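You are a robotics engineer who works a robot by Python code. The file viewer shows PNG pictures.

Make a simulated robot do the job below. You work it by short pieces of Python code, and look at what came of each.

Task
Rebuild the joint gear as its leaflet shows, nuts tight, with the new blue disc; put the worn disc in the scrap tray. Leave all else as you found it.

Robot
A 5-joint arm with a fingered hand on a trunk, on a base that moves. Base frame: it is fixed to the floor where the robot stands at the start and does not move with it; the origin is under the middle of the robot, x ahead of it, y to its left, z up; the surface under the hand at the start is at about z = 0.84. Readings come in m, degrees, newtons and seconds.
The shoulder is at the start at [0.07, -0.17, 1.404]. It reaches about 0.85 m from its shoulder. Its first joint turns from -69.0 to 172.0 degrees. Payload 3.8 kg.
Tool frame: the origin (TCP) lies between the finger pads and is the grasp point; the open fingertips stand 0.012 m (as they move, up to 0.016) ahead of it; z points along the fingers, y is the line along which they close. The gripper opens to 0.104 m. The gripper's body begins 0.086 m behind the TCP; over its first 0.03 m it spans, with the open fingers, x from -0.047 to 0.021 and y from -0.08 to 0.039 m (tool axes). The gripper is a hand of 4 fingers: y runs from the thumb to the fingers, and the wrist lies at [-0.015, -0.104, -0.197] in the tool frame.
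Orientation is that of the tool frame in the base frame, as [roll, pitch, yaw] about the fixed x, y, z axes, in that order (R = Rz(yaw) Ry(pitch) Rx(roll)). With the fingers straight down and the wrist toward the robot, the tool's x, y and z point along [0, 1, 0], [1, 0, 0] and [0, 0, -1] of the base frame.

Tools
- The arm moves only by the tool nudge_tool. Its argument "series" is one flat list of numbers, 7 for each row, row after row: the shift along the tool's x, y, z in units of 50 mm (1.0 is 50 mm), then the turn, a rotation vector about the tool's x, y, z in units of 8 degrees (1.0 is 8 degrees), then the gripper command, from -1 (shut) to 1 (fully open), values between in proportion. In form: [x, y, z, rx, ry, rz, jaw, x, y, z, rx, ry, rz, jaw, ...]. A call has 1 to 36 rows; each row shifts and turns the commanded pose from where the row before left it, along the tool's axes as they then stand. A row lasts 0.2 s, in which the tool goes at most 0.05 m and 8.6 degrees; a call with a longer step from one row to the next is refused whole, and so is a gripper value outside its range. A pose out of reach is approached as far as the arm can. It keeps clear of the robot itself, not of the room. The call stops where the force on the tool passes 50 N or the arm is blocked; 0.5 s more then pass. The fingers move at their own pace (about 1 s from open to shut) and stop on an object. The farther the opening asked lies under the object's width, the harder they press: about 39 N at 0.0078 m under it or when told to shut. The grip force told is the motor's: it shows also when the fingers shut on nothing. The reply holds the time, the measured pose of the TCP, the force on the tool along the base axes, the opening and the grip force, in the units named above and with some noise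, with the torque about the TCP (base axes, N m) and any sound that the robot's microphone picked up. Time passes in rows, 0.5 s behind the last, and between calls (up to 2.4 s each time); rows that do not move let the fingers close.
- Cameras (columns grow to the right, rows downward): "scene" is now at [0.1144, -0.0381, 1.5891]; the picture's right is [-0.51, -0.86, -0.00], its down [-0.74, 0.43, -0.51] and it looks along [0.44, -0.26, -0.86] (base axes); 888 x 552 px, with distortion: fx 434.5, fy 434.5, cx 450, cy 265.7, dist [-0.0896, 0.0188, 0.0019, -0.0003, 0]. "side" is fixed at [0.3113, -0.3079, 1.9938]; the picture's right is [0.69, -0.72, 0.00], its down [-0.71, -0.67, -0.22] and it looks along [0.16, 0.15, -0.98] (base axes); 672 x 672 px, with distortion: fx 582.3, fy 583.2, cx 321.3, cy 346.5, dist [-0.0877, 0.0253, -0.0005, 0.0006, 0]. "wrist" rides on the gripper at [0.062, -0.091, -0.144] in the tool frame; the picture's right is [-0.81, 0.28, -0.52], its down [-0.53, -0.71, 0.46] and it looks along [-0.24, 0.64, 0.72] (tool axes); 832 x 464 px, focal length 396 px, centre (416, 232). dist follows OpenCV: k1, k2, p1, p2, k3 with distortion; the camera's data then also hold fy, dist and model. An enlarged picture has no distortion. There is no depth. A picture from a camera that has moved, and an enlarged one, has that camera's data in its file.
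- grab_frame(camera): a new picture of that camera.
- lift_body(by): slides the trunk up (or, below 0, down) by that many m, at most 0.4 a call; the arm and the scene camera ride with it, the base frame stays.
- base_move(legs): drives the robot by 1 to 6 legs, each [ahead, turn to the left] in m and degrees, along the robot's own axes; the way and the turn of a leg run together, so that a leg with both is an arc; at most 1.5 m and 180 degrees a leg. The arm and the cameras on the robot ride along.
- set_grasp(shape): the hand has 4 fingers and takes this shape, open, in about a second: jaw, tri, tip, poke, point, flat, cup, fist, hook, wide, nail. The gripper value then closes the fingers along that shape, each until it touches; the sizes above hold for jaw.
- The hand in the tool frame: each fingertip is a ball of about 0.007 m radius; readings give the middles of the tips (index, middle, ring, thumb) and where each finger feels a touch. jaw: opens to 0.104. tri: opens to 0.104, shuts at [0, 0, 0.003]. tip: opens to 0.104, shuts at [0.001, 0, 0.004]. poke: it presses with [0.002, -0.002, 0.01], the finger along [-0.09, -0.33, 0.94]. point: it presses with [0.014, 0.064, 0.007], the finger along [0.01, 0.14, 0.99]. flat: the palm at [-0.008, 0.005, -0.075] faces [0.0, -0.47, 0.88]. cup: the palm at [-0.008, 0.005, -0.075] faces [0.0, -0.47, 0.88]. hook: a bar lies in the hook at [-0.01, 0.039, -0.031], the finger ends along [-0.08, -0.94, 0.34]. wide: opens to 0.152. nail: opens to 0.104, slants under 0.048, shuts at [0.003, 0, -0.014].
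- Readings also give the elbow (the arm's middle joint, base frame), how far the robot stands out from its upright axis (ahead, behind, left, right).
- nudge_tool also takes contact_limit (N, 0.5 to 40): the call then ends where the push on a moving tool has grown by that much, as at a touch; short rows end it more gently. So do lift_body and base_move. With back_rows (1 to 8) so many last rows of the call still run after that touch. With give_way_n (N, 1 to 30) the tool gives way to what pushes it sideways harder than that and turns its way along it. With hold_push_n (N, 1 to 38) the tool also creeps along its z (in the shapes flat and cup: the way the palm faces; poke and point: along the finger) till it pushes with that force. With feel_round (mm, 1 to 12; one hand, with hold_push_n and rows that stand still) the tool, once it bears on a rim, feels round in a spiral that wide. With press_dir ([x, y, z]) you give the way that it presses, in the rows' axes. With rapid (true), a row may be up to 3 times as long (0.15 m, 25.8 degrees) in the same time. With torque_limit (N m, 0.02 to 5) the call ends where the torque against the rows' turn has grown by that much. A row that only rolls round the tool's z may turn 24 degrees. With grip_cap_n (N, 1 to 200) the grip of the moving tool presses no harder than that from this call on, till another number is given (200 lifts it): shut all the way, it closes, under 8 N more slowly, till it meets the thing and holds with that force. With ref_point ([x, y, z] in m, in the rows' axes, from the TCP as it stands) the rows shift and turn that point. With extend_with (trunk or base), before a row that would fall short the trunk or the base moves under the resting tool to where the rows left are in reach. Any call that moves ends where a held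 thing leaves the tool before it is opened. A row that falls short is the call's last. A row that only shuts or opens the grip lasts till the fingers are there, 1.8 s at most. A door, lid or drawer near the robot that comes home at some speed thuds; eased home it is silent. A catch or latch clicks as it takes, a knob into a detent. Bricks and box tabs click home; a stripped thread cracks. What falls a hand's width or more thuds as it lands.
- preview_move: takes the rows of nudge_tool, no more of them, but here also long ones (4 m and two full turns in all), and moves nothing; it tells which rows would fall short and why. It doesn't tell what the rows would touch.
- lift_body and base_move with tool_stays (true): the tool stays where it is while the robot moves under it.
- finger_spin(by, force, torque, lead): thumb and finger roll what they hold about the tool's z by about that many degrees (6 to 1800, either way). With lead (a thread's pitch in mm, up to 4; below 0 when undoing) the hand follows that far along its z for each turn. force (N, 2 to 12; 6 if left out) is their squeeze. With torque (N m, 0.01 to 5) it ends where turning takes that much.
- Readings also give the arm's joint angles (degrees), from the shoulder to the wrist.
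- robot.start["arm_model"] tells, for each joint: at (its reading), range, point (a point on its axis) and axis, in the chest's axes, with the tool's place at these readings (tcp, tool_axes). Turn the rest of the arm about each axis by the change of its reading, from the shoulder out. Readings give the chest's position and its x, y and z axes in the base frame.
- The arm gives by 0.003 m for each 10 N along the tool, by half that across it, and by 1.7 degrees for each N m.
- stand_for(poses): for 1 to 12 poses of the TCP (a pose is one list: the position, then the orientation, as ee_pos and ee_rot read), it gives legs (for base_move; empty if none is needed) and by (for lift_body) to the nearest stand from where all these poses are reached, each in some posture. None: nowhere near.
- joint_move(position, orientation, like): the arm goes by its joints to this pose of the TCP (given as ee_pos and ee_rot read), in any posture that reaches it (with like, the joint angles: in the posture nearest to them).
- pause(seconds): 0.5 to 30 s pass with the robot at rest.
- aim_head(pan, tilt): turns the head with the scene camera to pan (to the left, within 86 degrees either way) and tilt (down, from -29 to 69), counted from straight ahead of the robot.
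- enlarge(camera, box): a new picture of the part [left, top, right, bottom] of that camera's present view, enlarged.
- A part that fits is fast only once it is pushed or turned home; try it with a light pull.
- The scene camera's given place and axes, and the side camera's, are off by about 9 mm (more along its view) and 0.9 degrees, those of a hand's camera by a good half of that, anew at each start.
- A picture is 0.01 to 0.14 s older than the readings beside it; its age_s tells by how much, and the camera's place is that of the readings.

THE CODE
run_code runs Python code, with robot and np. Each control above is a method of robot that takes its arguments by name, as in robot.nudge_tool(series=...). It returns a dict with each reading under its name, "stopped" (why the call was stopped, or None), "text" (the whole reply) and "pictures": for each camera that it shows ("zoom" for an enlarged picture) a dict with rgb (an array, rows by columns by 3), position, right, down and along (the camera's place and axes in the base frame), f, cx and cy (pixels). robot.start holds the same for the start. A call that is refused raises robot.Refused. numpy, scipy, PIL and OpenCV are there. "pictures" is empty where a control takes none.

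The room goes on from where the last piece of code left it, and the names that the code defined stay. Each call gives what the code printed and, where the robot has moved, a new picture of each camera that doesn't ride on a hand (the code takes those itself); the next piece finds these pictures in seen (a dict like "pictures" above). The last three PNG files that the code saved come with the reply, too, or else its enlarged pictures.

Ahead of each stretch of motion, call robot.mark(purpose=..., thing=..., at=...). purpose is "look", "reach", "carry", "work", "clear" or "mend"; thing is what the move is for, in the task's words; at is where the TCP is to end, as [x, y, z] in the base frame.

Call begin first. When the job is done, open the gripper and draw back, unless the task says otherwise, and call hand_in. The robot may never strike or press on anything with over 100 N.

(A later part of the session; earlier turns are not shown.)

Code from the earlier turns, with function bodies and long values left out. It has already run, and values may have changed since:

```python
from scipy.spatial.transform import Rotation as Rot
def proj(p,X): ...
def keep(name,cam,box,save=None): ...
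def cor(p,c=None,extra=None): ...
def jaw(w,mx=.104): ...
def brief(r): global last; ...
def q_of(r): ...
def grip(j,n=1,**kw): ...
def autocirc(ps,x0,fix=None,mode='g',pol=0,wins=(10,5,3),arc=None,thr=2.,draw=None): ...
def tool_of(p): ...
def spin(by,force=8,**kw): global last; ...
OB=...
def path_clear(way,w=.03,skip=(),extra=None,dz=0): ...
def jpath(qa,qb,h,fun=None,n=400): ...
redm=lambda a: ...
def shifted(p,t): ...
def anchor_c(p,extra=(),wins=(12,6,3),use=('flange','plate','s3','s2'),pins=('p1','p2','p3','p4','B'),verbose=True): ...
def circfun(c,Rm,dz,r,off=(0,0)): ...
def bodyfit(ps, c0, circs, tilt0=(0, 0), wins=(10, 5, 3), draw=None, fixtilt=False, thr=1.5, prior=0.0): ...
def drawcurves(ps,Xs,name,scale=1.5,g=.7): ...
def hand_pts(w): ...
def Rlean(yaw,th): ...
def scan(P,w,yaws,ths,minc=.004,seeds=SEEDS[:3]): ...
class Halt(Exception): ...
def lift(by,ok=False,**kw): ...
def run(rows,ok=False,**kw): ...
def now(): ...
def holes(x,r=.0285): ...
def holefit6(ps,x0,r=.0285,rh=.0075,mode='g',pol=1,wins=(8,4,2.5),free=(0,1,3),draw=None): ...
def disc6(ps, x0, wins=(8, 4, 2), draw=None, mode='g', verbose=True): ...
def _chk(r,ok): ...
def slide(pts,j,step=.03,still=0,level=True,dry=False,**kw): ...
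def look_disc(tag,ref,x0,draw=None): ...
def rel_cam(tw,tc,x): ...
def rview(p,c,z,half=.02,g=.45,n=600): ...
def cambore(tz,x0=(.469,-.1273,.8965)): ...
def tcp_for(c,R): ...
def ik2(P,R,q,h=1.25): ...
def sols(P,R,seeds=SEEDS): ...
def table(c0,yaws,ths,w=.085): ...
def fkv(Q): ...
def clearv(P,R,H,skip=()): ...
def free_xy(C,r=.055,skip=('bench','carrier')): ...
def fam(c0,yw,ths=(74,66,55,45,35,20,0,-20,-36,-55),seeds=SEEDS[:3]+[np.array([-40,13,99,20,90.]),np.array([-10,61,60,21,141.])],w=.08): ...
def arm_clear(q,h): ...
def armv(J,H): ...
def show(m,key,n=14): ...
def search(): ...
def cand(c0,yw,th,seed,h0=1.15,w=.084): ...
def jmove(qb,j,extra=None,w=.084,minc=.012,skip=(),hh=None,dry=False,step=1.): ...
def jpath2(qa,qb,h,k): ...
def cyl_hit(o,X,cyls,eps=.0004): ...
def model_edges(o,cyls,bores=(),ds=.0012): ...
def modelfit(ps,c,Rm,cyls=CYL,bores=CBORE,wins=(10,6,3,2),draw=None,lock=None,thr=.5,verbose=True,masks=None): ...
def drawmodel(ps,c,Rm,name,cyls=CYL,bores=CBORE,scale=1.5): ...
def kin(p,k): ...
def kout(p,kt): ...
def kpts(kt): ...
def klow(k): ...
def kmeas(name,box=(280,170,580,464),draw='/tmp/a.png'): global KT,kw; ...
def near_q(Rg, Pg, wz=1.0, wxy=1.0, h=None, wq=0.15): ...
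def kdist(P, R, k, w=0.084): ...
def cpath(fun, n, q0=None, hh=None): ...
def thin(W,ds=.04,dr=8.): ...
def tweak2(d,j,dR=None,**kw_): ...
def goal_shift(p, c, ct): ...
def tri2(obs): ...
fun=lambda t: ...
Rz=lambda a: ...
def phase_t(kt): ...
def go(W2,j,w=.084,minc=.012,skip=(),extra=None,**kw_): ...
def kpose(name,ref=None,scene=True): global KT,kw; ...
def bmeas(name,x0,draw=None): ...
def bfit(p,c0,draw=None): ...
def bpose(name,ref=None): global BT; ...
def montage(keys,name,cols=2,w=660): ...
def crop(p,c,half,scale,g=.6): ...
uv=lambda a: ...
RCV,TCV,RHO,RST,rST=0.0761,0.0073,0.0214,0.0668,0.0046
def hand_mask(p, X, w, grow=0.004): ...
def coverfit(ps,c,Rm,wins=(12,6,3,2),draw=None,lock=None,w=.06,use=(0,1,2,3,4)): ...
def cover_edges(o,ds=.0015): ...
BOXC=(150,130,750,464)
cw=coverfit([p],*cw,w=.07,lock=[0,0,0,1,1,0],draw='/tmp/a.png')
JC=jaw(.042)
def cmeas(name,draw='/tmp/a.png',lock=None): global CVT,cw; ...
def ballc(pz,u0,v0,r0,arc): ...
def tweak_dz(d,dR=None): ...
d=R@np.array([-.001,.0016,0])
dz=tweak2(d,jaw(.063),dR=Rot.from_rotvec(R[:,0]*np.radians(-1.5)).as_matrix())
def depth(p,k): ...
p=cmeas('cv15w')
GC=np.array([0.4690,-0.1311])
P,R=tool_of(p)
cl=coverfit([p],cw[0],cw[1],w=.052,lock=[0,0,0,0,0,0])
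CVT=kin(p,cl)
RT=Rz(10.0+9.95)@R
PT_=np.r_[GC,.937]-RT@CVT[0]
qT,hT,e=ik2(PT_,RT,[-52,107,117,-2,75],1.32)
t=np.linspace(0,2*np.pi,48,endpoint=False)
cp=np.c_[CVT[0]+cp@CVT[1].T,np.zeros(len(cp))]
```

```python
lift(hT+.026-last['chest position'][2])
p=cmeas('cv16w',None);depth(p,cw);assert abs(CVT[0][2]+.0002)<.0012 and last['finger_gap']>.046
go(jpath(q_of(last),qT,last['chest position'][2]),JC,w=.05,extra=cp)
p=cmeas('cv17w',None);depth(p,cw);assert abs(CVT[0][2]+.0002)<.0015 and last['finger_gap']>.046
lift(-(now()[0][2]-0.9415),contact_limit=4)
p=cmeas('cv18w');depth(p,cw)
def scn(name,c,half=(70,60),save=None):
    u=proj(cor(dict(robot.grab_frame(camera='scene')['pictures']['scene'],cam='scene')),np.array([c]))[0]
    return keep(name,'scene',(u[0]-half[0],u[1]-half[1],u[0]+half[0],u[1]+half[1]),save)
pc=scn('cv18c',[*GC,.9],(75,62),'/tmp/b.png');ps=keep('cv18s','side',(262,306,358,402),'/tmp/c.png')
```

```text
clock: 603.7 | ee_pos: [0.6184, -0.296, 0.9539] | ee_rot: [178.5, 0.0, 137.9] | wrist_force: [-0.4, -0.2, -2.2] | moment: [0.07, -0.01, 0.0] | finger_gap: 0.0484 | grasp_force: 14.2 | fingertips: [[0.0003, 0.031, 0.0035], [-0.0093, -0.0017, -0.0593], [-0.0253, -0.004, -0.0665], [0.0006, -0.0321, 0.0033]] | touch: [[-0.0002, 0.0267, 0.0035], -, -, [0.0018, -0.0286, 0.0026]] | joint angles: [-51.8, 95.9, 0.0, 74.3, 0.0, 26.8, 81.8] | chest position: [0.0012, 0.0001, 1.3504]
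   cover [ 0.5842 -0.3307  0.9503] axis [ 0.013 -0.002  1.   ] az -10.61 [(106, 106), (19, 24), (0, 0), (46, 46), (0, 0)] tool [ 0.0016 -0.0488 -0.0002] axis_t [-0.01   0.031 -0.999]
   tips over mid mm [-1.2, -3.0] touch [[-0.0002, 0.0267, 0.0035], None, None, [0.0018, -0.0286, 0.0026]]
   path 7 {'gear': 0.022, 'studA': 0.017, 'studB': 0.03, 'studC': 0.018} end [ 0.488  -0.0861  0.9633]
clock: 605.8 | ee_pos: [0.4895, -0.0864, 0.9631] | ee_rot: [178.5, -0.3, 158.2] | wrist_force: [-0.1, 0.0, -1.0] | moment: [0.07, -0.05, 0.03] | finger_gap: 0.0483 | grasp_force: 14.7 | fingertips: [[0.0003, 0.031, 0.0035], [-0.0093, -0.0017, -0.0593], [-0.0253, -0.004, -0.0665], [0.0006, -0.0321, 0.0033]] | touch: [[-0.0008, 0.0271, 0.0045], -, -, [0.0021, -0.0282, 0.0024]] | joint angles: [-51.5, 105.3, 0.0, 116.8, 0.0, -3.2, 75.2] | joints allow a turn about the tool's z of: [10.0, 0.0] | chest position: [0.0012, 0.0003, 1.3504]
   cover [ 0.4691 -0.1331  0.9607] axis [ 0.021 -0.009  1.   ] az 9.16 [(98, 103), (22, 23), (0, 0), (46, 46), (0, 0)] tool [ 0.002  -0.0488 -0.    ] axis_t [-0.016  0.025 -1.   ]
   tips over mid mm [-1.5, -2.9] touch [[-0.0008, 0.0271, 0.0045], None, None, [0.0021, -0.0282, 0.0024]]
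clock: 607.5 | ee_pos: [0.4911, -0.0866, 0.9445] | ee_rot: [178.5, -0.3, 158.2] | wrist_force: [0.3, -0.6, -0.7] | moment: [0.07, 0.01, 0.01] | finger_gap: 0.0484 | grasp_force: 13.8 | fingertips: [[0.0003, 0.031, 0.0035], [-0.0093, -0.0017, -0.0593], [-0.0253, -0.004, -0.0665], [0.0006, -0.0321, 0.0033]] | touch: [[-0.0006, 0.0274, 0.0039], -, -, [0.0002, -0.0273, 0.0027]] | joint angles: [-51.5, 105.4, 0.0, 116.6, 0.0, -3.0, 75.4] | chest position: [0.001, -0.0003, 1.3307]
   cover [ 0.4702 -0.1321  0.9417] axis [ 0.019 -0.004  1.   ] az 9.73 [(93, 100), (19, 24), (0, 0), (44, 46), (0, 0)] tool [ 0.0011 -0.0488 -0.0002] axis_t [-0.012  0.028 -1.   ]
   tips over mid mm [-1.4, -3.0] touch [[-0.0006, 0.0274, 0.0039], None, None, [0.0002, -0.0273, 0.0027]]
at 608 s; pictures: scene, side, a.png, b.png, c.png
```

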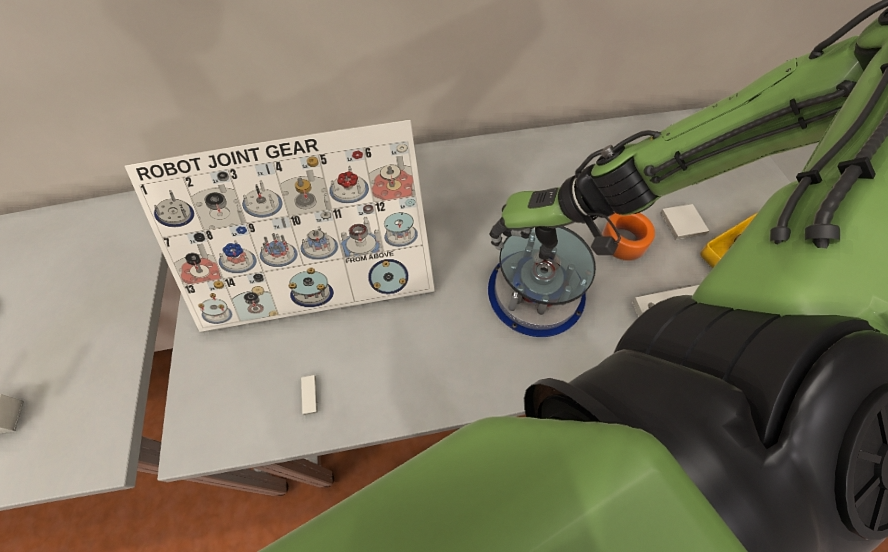

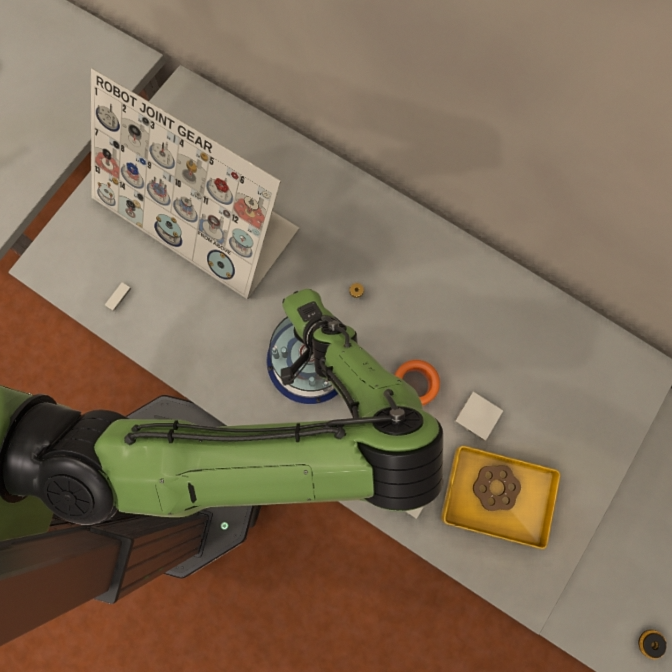

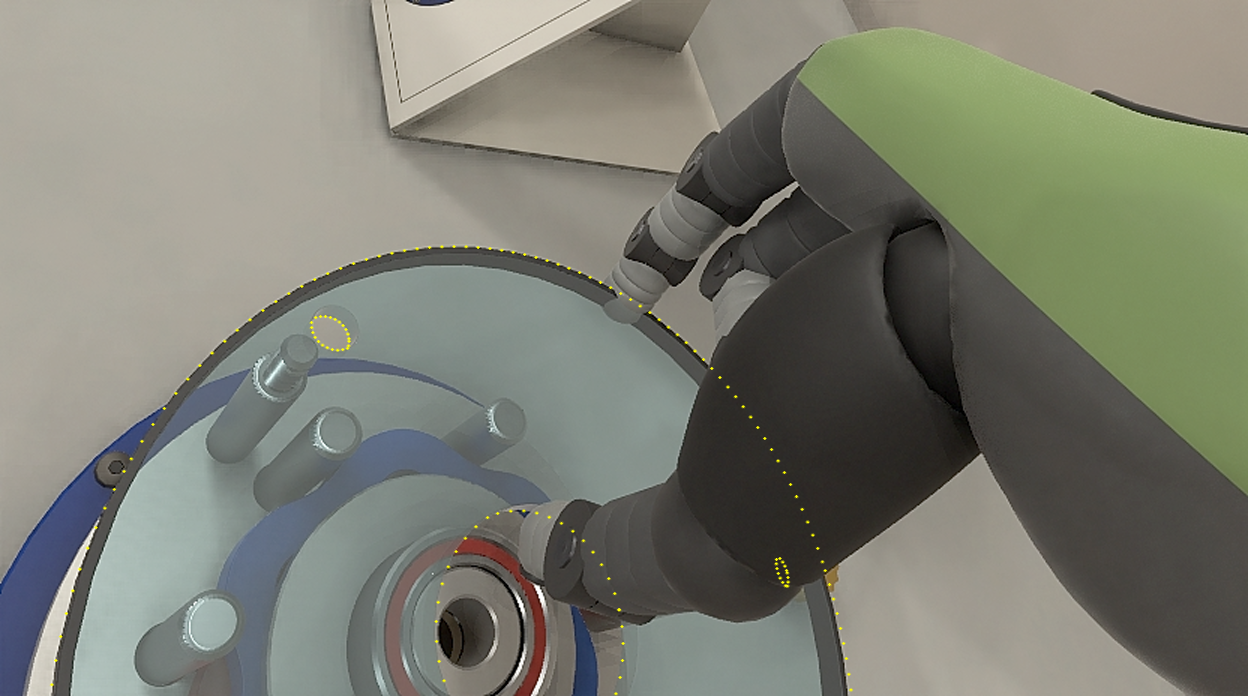

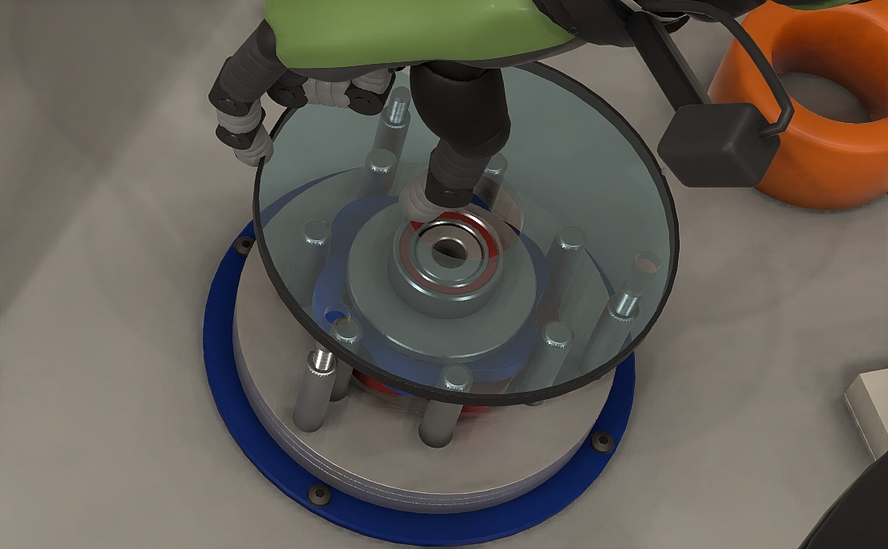

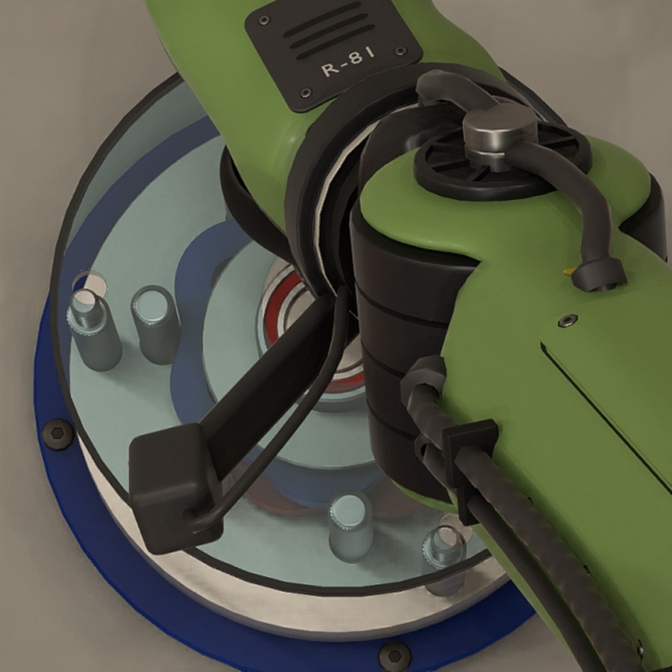

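```python
S3=np.array([[0.535,-0.1195],[0.4263,-0.0796],[0.4461,-0.1937]]);GC=S3.mean(0)
def cpose(name,fresh=True,ps=None,pc=None,p=None):
    global cw,CVT
    if fresh: pc=scn(name+'c',[*GC,.9],(75,62));ps=keep(name+'s','side',(262,306,358,402));p=keep(name+'w','wrist',BOXC)
    qc=anchor_c(pc,use=('flange','s3','s2'),extra=[(np.r_[0.4684,-0.1308,.917,.0182],redm,-1,60)])
    # wrist: shift by stud B's top and the bearing's seal
    xB=autocirc([p],[*S3[1],.9275,.003],fix={2:.9275,3:.003},wins=(9,5,2));xr=autocirc([p],[0.4684,-0.1308,.917,.0182],fix={3:.0182},mode=redm,pol=-1,wins=(14,6,3))
    tz=.917-xr[2];o=np.array(cor(p)['position']);d=xB[:3]-o;t=np.r_[S3[1]-xB[:2]+d[:2]/d[2]*tz,tz];print('   wrist t',(t*1000).round(2),'by seal',((np.array([0.4684,-0.1308])-xr[:2])*1000).round(2));qw=shifted(p,t)
    k0_=kout(qw,CVT);kw_=coverfit([qw],*k0_,w=.05,draw='/tmp/a.png');kc_=coverfit([qc],*kw_,w=.05,draw='/tmp/b.png');kj=coverfit([qc,ps],*kw_,w=.05);ks_=coverfit([ps],*kj,w=.05,lock=[0,0,1,1,1,0],draw='/tmp/c.png')
    for nm,k in (('wrist',kw_),('scene',kc_),('joint',kj),('side',ks_)):
        H=k[0]+np.array([[RST*np.cos(a),RST*np.sin(a),-.0037] for a in np.radians([0,120,240])])@k[1].T
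        print('  ',nm,'holes-studs mm',((H[:,:2]-S3)*1000).round(1).tolist(),'under z',H[:,2].round(4),'centre',((H[:,:2].mean(0)-GC)*1000).round(2))
    CVT=kin(qw,kw_);cw=kj;return kj
cpose('cv18',False,ps,pc,p)
```

```text
t mm [-0.05 -0.29 -0.62] [(48, 90, 0.1), (20, 30, 0.1), (24, 30, 0.07), (15, 55, -0.2)]
   circ [ 0.4261 -0.078   0.9275  0.003 ] inliers 73 / 104
   circ [ 0.4688 -0.1296  0.9162  0.0182] inliers 71 / 80
   wrist t [-0.02 -1.93  0.84] by seal [-0.38 -1.23]
   cover [ 0.4702 -0.134   0.9426] axis [ 0.019 -0.004  1.   ] az 9.73 [(93, 101), (19, 24), (0, 0), (44, 46), (0, 0)] tool [ 0.0011 -0.0488 -0.0002] axis_t [-0.012  0.028 -1.   ]
   cover [ 0.4703 -0.1324  0.9417] axis [ 0.018 -0.021  1.   ] az 9.92 [(158, 164), (42, 47), (0, 0), (45, 45), (29, 29)] 
   cover [ 0.4708 -0.1327  0.941 ] axis [ 0.016 -0.018  1.   ] az 9.83 [(238, 257), (40, 47), (0, 0), (87, 98), (30, 30)] 
   cover [ 0.4707 -0.1327  0.941 ] axis [ 0.016 -0.018  1.   ] az 9.8 [(80, 89), (0, 0), (0, 0), (39, 53), (0, 0)] 
   wrist holes-studs mm [[1.0, -3.2], [1.2, -3.0], [0.9, -2.9]] under z [0.9377 0.9399 0.939 ] centre [ 1.02 -3.04]
   scene holes-studs mm [[1.1, -1.3], [1.1, -1.5], [1.2, -1.4]] under z [0.9371 0.9398 0.9371] centre [ 1.13 -1.39]
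   joint holes-studs mm [[1.5, -1.7], [1.6, -1.7], [1.6, -1.6]] under z [0.9364 0.9389 0.9365] centre [ 1.56 -1.66]
   side holes-studs mm [[1.5, -1.8], [1.6, -1.7], [1.5, -1.6]] under z [0.9364 0.9389 0.9365] centre [ 1.53 -1.69]
at 608 s; pictures: a.png, b.png, c.png
```

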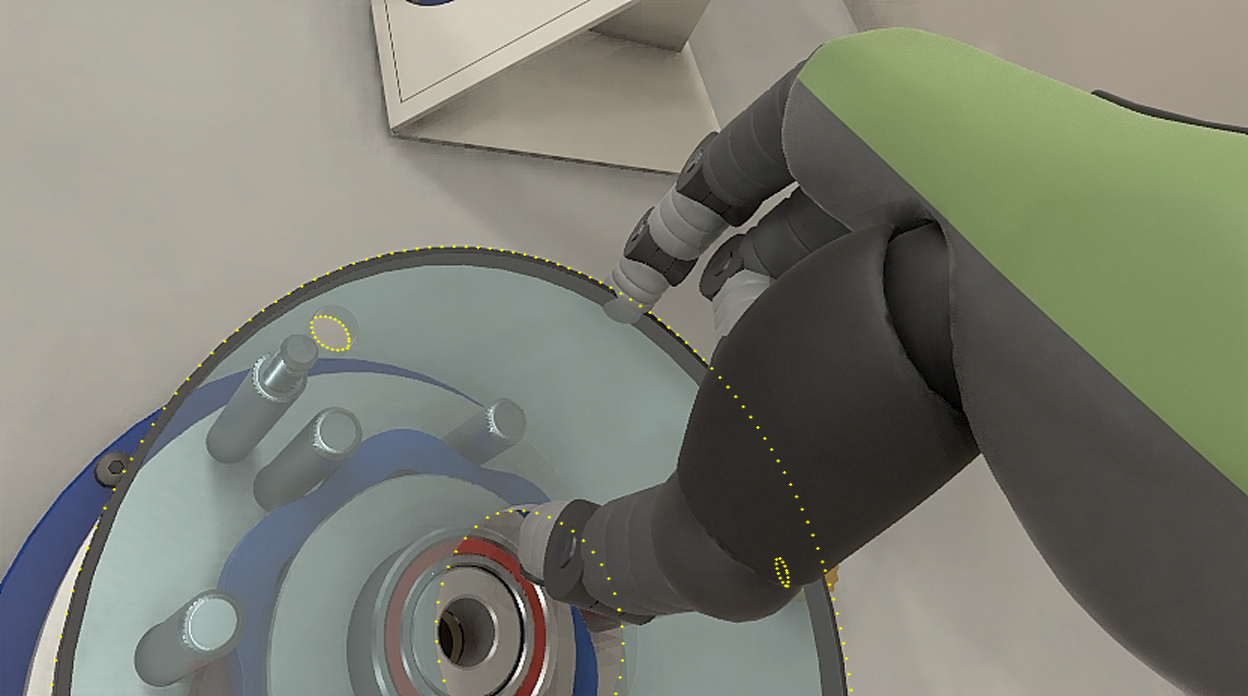

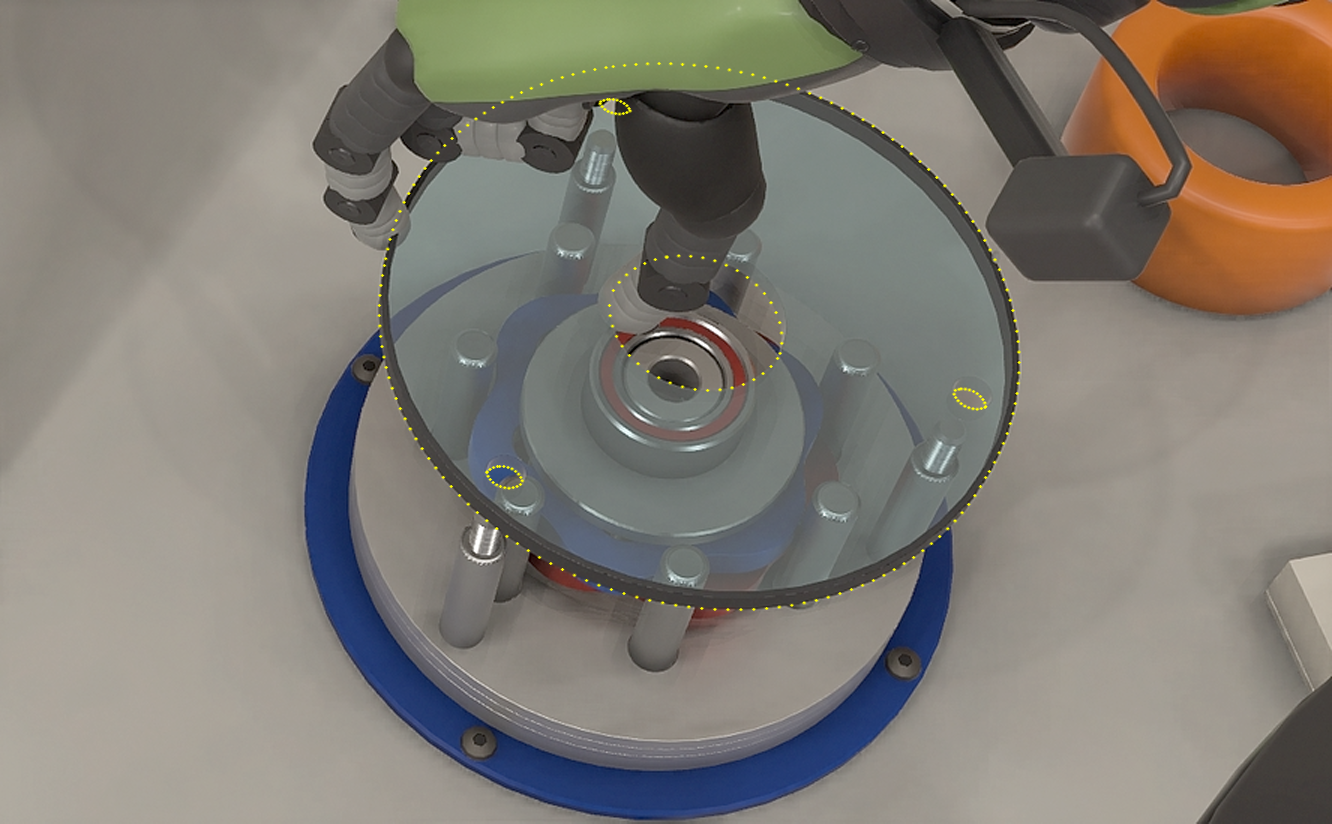

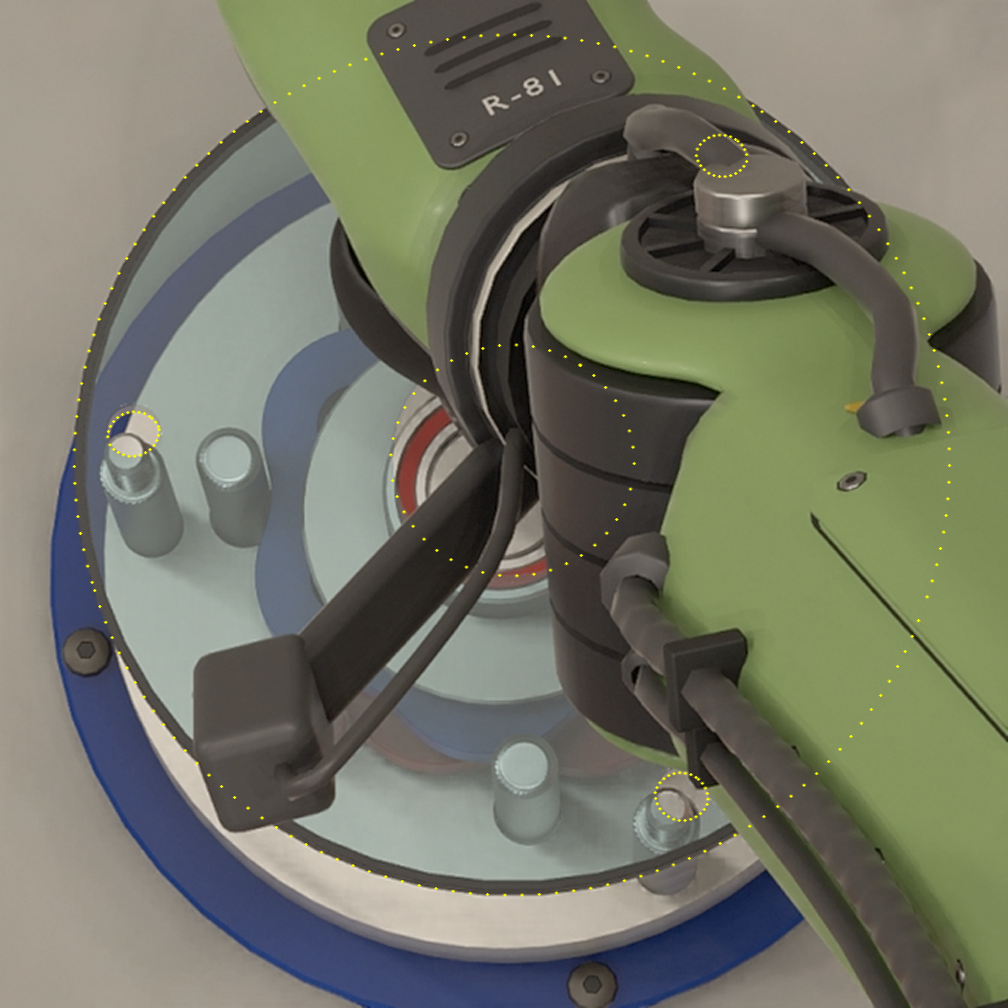

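```python
dR=Rot.align_vectors([[0,0,1]],[[.017,-.015,1]])[0].as_matrix();dR=Rz(.1)@dR
print(tweak_dz([-.0014,.0018],dR))
dz=tweak2([-.0014,.0018],JC,dR=dR)
lift(-(dz+0.0373-.0300),contact_limit=3)
cpose('cv19')
```

```text
(0.0006079495517479216, 2.116459948554062e-13)
   tweak2 dz mm 0.61
clock: 608.0 | ee_pos: [0.4883, -0.0851, 0.9445] | ee_rot: [179.1, 1.1, 158.0] | wrist_force: [1.0, 0.7, -1.8] | moment: [0.07, -0.02, -0.01] | finger_gap: 0.0484 | grasp_force: 14.1 | fingertips: [[0.0003, 0.031, 0.0035], [-0.0093, -0.0017, -0.0593], [-0.0253, -0.004, -0.0665], [0.0006, -0.0321, 0.0033]] | touch: [[0.0004, 0.0266, 0.0044], -, -, [0.001, -0.028, 0.003]] | joint angles: [-51.5, 105.8, 0.0, 118.0, 0.0, -5.5, 74.9] | joints allow a turn about the tool's z of: [10.0, 0.0] | chest position: [0.0013, -0.0003, 1.3297]
clock: 609.0 | ee_pos: [0.4889, -0.0854, 0.9362] | ee_rot: [179.1, 1.1, 158.0] | wrist_force: [0.2, 0.1, -1.5] | moment: [0.02, -0.04, 0.03] | finger_gap: 0.0484 | grasp_force: 13.9 | fingertips: [[0.0003, 0.031, 0.0035], [-0.0093, -0.0017, -0.0593], [-0.0253, -0.004, -0.0665], [0.0006, -0.0321, 0.0033]] | touch: [[0.0004, 0.0268, 0.0033], -, -, [0.0006, -0.0278, 0.0031]] | joint angles: [-51.5, 105.7, 0.0, 118.0, 0.0, -5.5, 74.8] | chest position: [0.0005, -0.0013, 1.3225]
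   t mm [-0.04 -0.25 -0.49] [(47, 83, 0.07), (21, 30, 0.07), (24, 30, 0.06), (5, 45, -0.31)]
   circ [ 0.4255 -0.0798  0.9275  0.003 ] inliers 81 / 114
   circ [ 0.4684 -0.131   0.9155  0.0182] inliers 60 / 67
   wrist t [ 0.35 -0.47  1.53] by seal [0.02 0.16]
   cover [ 0.4689 -0.1321  0.9351] axis [-0.001  0.009  1.   ] az 9.74 [(90, 100), (19, 24), (0, 0), (42, 46), (0, 0)] tool [ 0.0011 -0.0488  0.0001] axis_t [-0.012  0.025 -1.   ]
   cover [ 0.4689 -0.1307  0.9351] axis [-0.002 -0.003  1.   ] az 10.03 [(147, 158), (25, 36), (0, 0), (36, 44), (0, 0)] 
   cover [ 0.4694 -0.131   0.9341] axis [-0.006  0.     1.   ] az 9.93 [(224, 243), (28, 38), (0, 0), (77, 98), (0, 0)] 
   cover [ 0.4694 -0.131   0.9341] axis [-0.006  0.     1.   ] az 9.9 [(76, 81), (0, 0), (0, 0), (41, 53), (0, 0)] 
   wrist holes-studs mm [[-0.2, -1.4], [-0.1, -1.2], [-0.3, -1.1]] under z [0.9313 0.9309 0.932 ] centre [-0.22 -1.23]
   scene holes-studs mm [[-0.4, 0.4], [-0.4, 0.1], [-0.1, 0.2]] under z [0.9316 0.9315 0.9312] centre [-0.27  0.25]
   joint holes-studs mm [[0.3, -0.0], [0.3, -0.2], [0.4, -0.1]] under z [0.9308 0.9301 0.9303] centre [ 0.33 -0.09]
   side holes-studs mm [[0.2, -0.1], [0.3, -0.2], [0.4, -0.1]] under z [0.9308 0.9301 0.9303] centre [ 0.3  -0.11]
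at 609 s; pictures: scene, side, a.png, b.png, c.png
```

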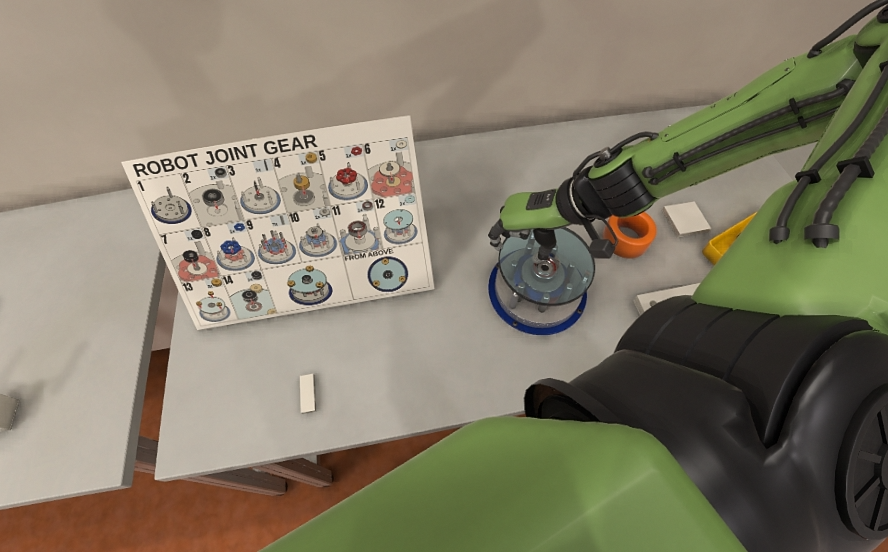

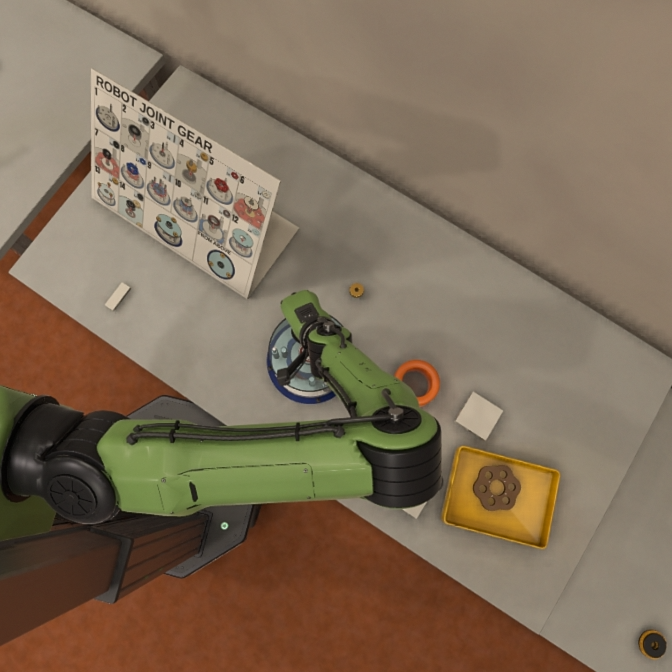

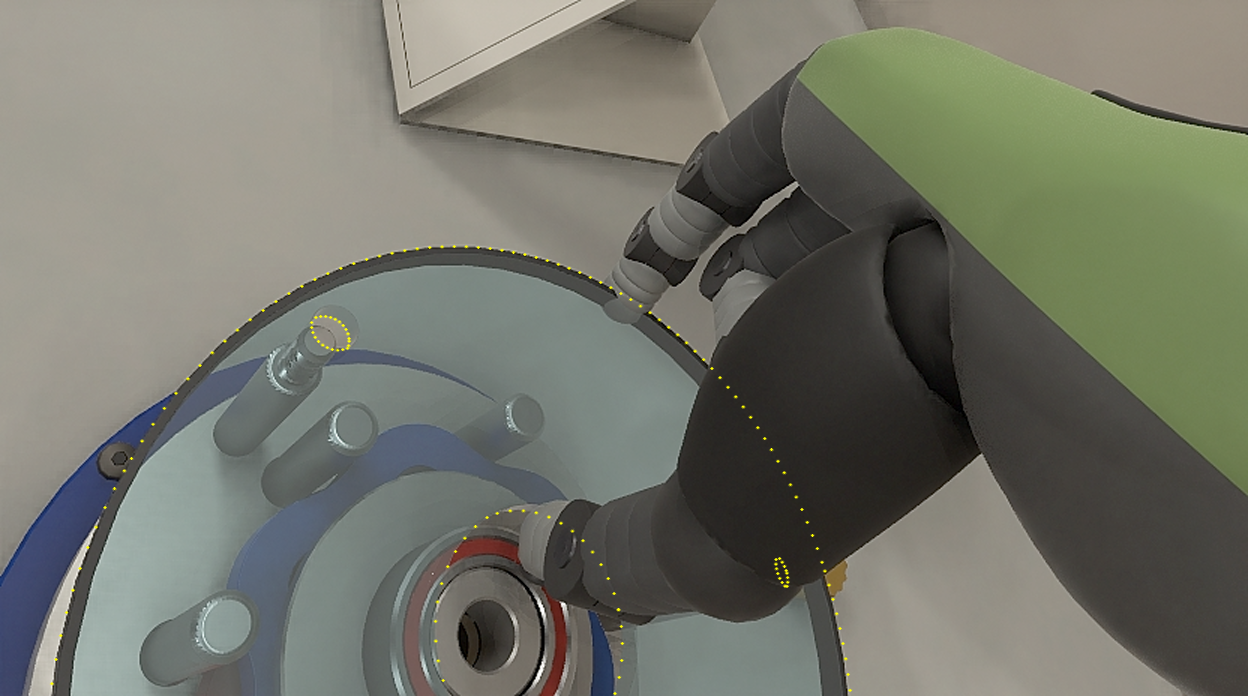

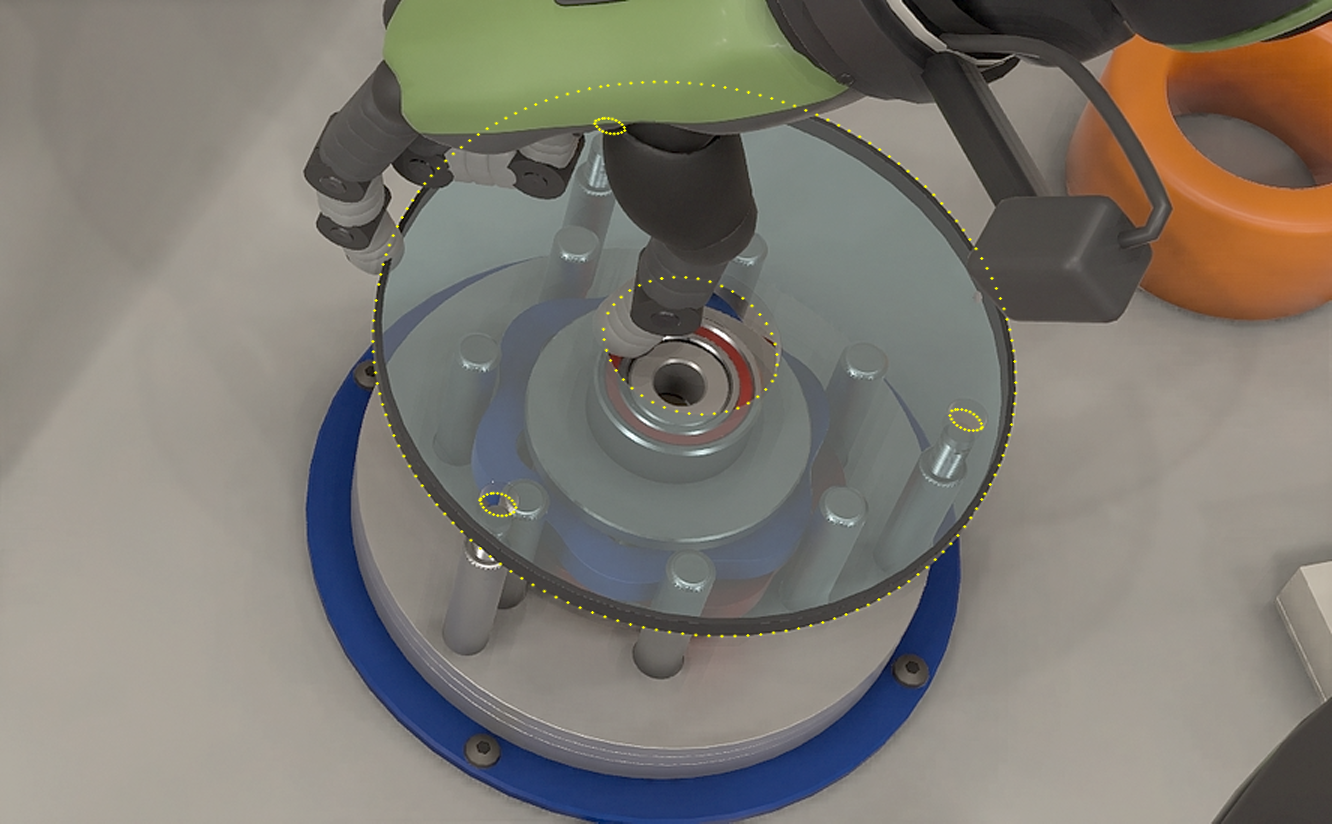

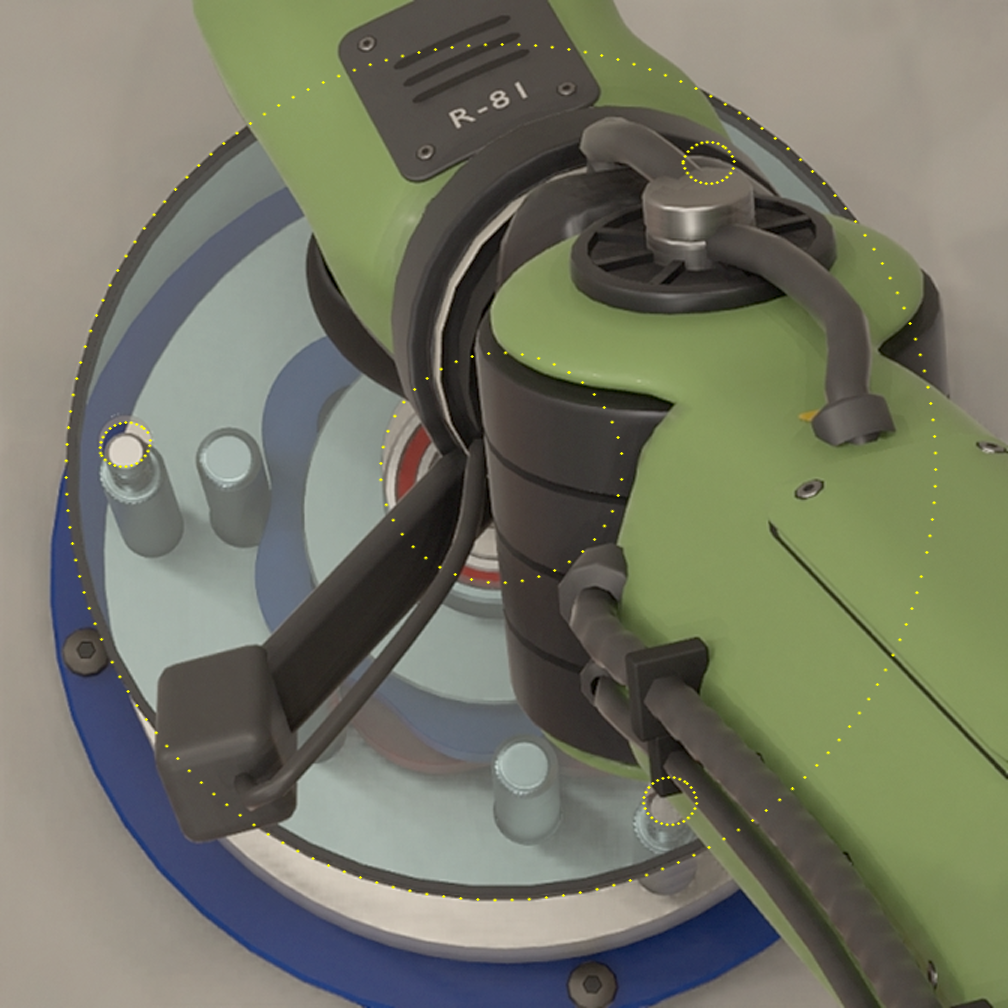

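```python
r=lift(-0.0085,ok=True,contact_limit=2)
cpose('cv20')
```

```text
clock: 610.2 | ee_pos: [0.488, -0.0855, 0.9313] | ee_rot: [179.2, 1.0, 158.0] | wrist_force: [-1.5, 1.6, 1.4] | moment: [-0.05, 0.04, 0.02] | finger_gap: 0.0436 | grasp_force: 14.5 | fingertips: [[0.0014, 0.0284, 0.0038], [-0.0093, -0.0017, -0.0593], [-0.0253, -0.004, -0.0665], [0.0009, -0.0303, 0.0027]] | touch: [[0.0007, 0.027, 0.0043], -, -, [0.0012, -0.0297, 0.0052]] | joint angles: [-51.6, 105.8, 0.0, 118.0, 0.0, -5.4, 74.9] | chest position: [0.0, 0.0005, 1.317] | stopped: the force on the tool changed by as much as was asked; the commanded pose is now the measured one
   t mm [ 0.59 -0.1  -0.74] [(39, 78, 0.1), (23, 30, 0.12), (20, 30, 0.12), (20, 44, -0.19)]
   circ [ 0.4256 -0.0774  0.9275  0.003 ] inliers 110 / 120
   circ [ 0.4733 -0.1269  0.9097  0.0182] inliers 20 / 68
   wrist t [-1.53 -5.57  7.35] by seal [-4.9  -3.92]
   cover [ 0.4665 -0.1358  0.9363] axis [-0.028  0.022  0.999] az 8.01 [(89, 98), (14, 22), (0, 0), (26, 42), (0, 0)] tool [ 0.001 -0.049  0.   ] axis_t [ 0.016  0.026 -1.   ]
   cover [ 0.4686 -0.1314  0.9291] axis [-0.053  0.001  0.999] az 9.64 [(140, 166), (25, 44), (0, 0), (30, 46), (0, 0)] 
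   cover [ 0.469  -0.1316  0.9279] axis [-0.047  0.004  0.999] az 9.78 [(224, 247), (28, 45), (0, 0), (61, 93), (0, 0)] 
   cover [ 0.4691 -0.1316  0.9279] axis [-0.047  0.003  0.999] az 10.05 [(76, 80), (0, 0), (0, 0), (26, 55), (0, 0)] 
   wrist holes-studs mm [[-2.2, -7.1], [-0.8, -3.7], [-4.5, -4.1]] under z [0.9343 0.9303 0.9333] centre [-2.51 -4.95]
   scene holes-studs mm [[-0.4, -0.8], [-0.0, -0.4], [-0.5, -0.3]] under z [0.9289 0.9231 0.9242] centre [-0.33 -0.5 ]
   joint holes-studs mm [[-0.0, -0.8], [0.2, -0.7], [0.0, -0.6]] under z [0.9273 0.922  0.9234] centre [ 0.09 -0.69]
   side holes-studs mm [[-0.1, -0.5], [0.0, -0.9], [0.4, -0.7]] under z [0.9273 0.922  0.9234] centre [ 0.11 -0.7 ]
at 610 s; pictures: scene, side, a.png, b.png, c.png
```

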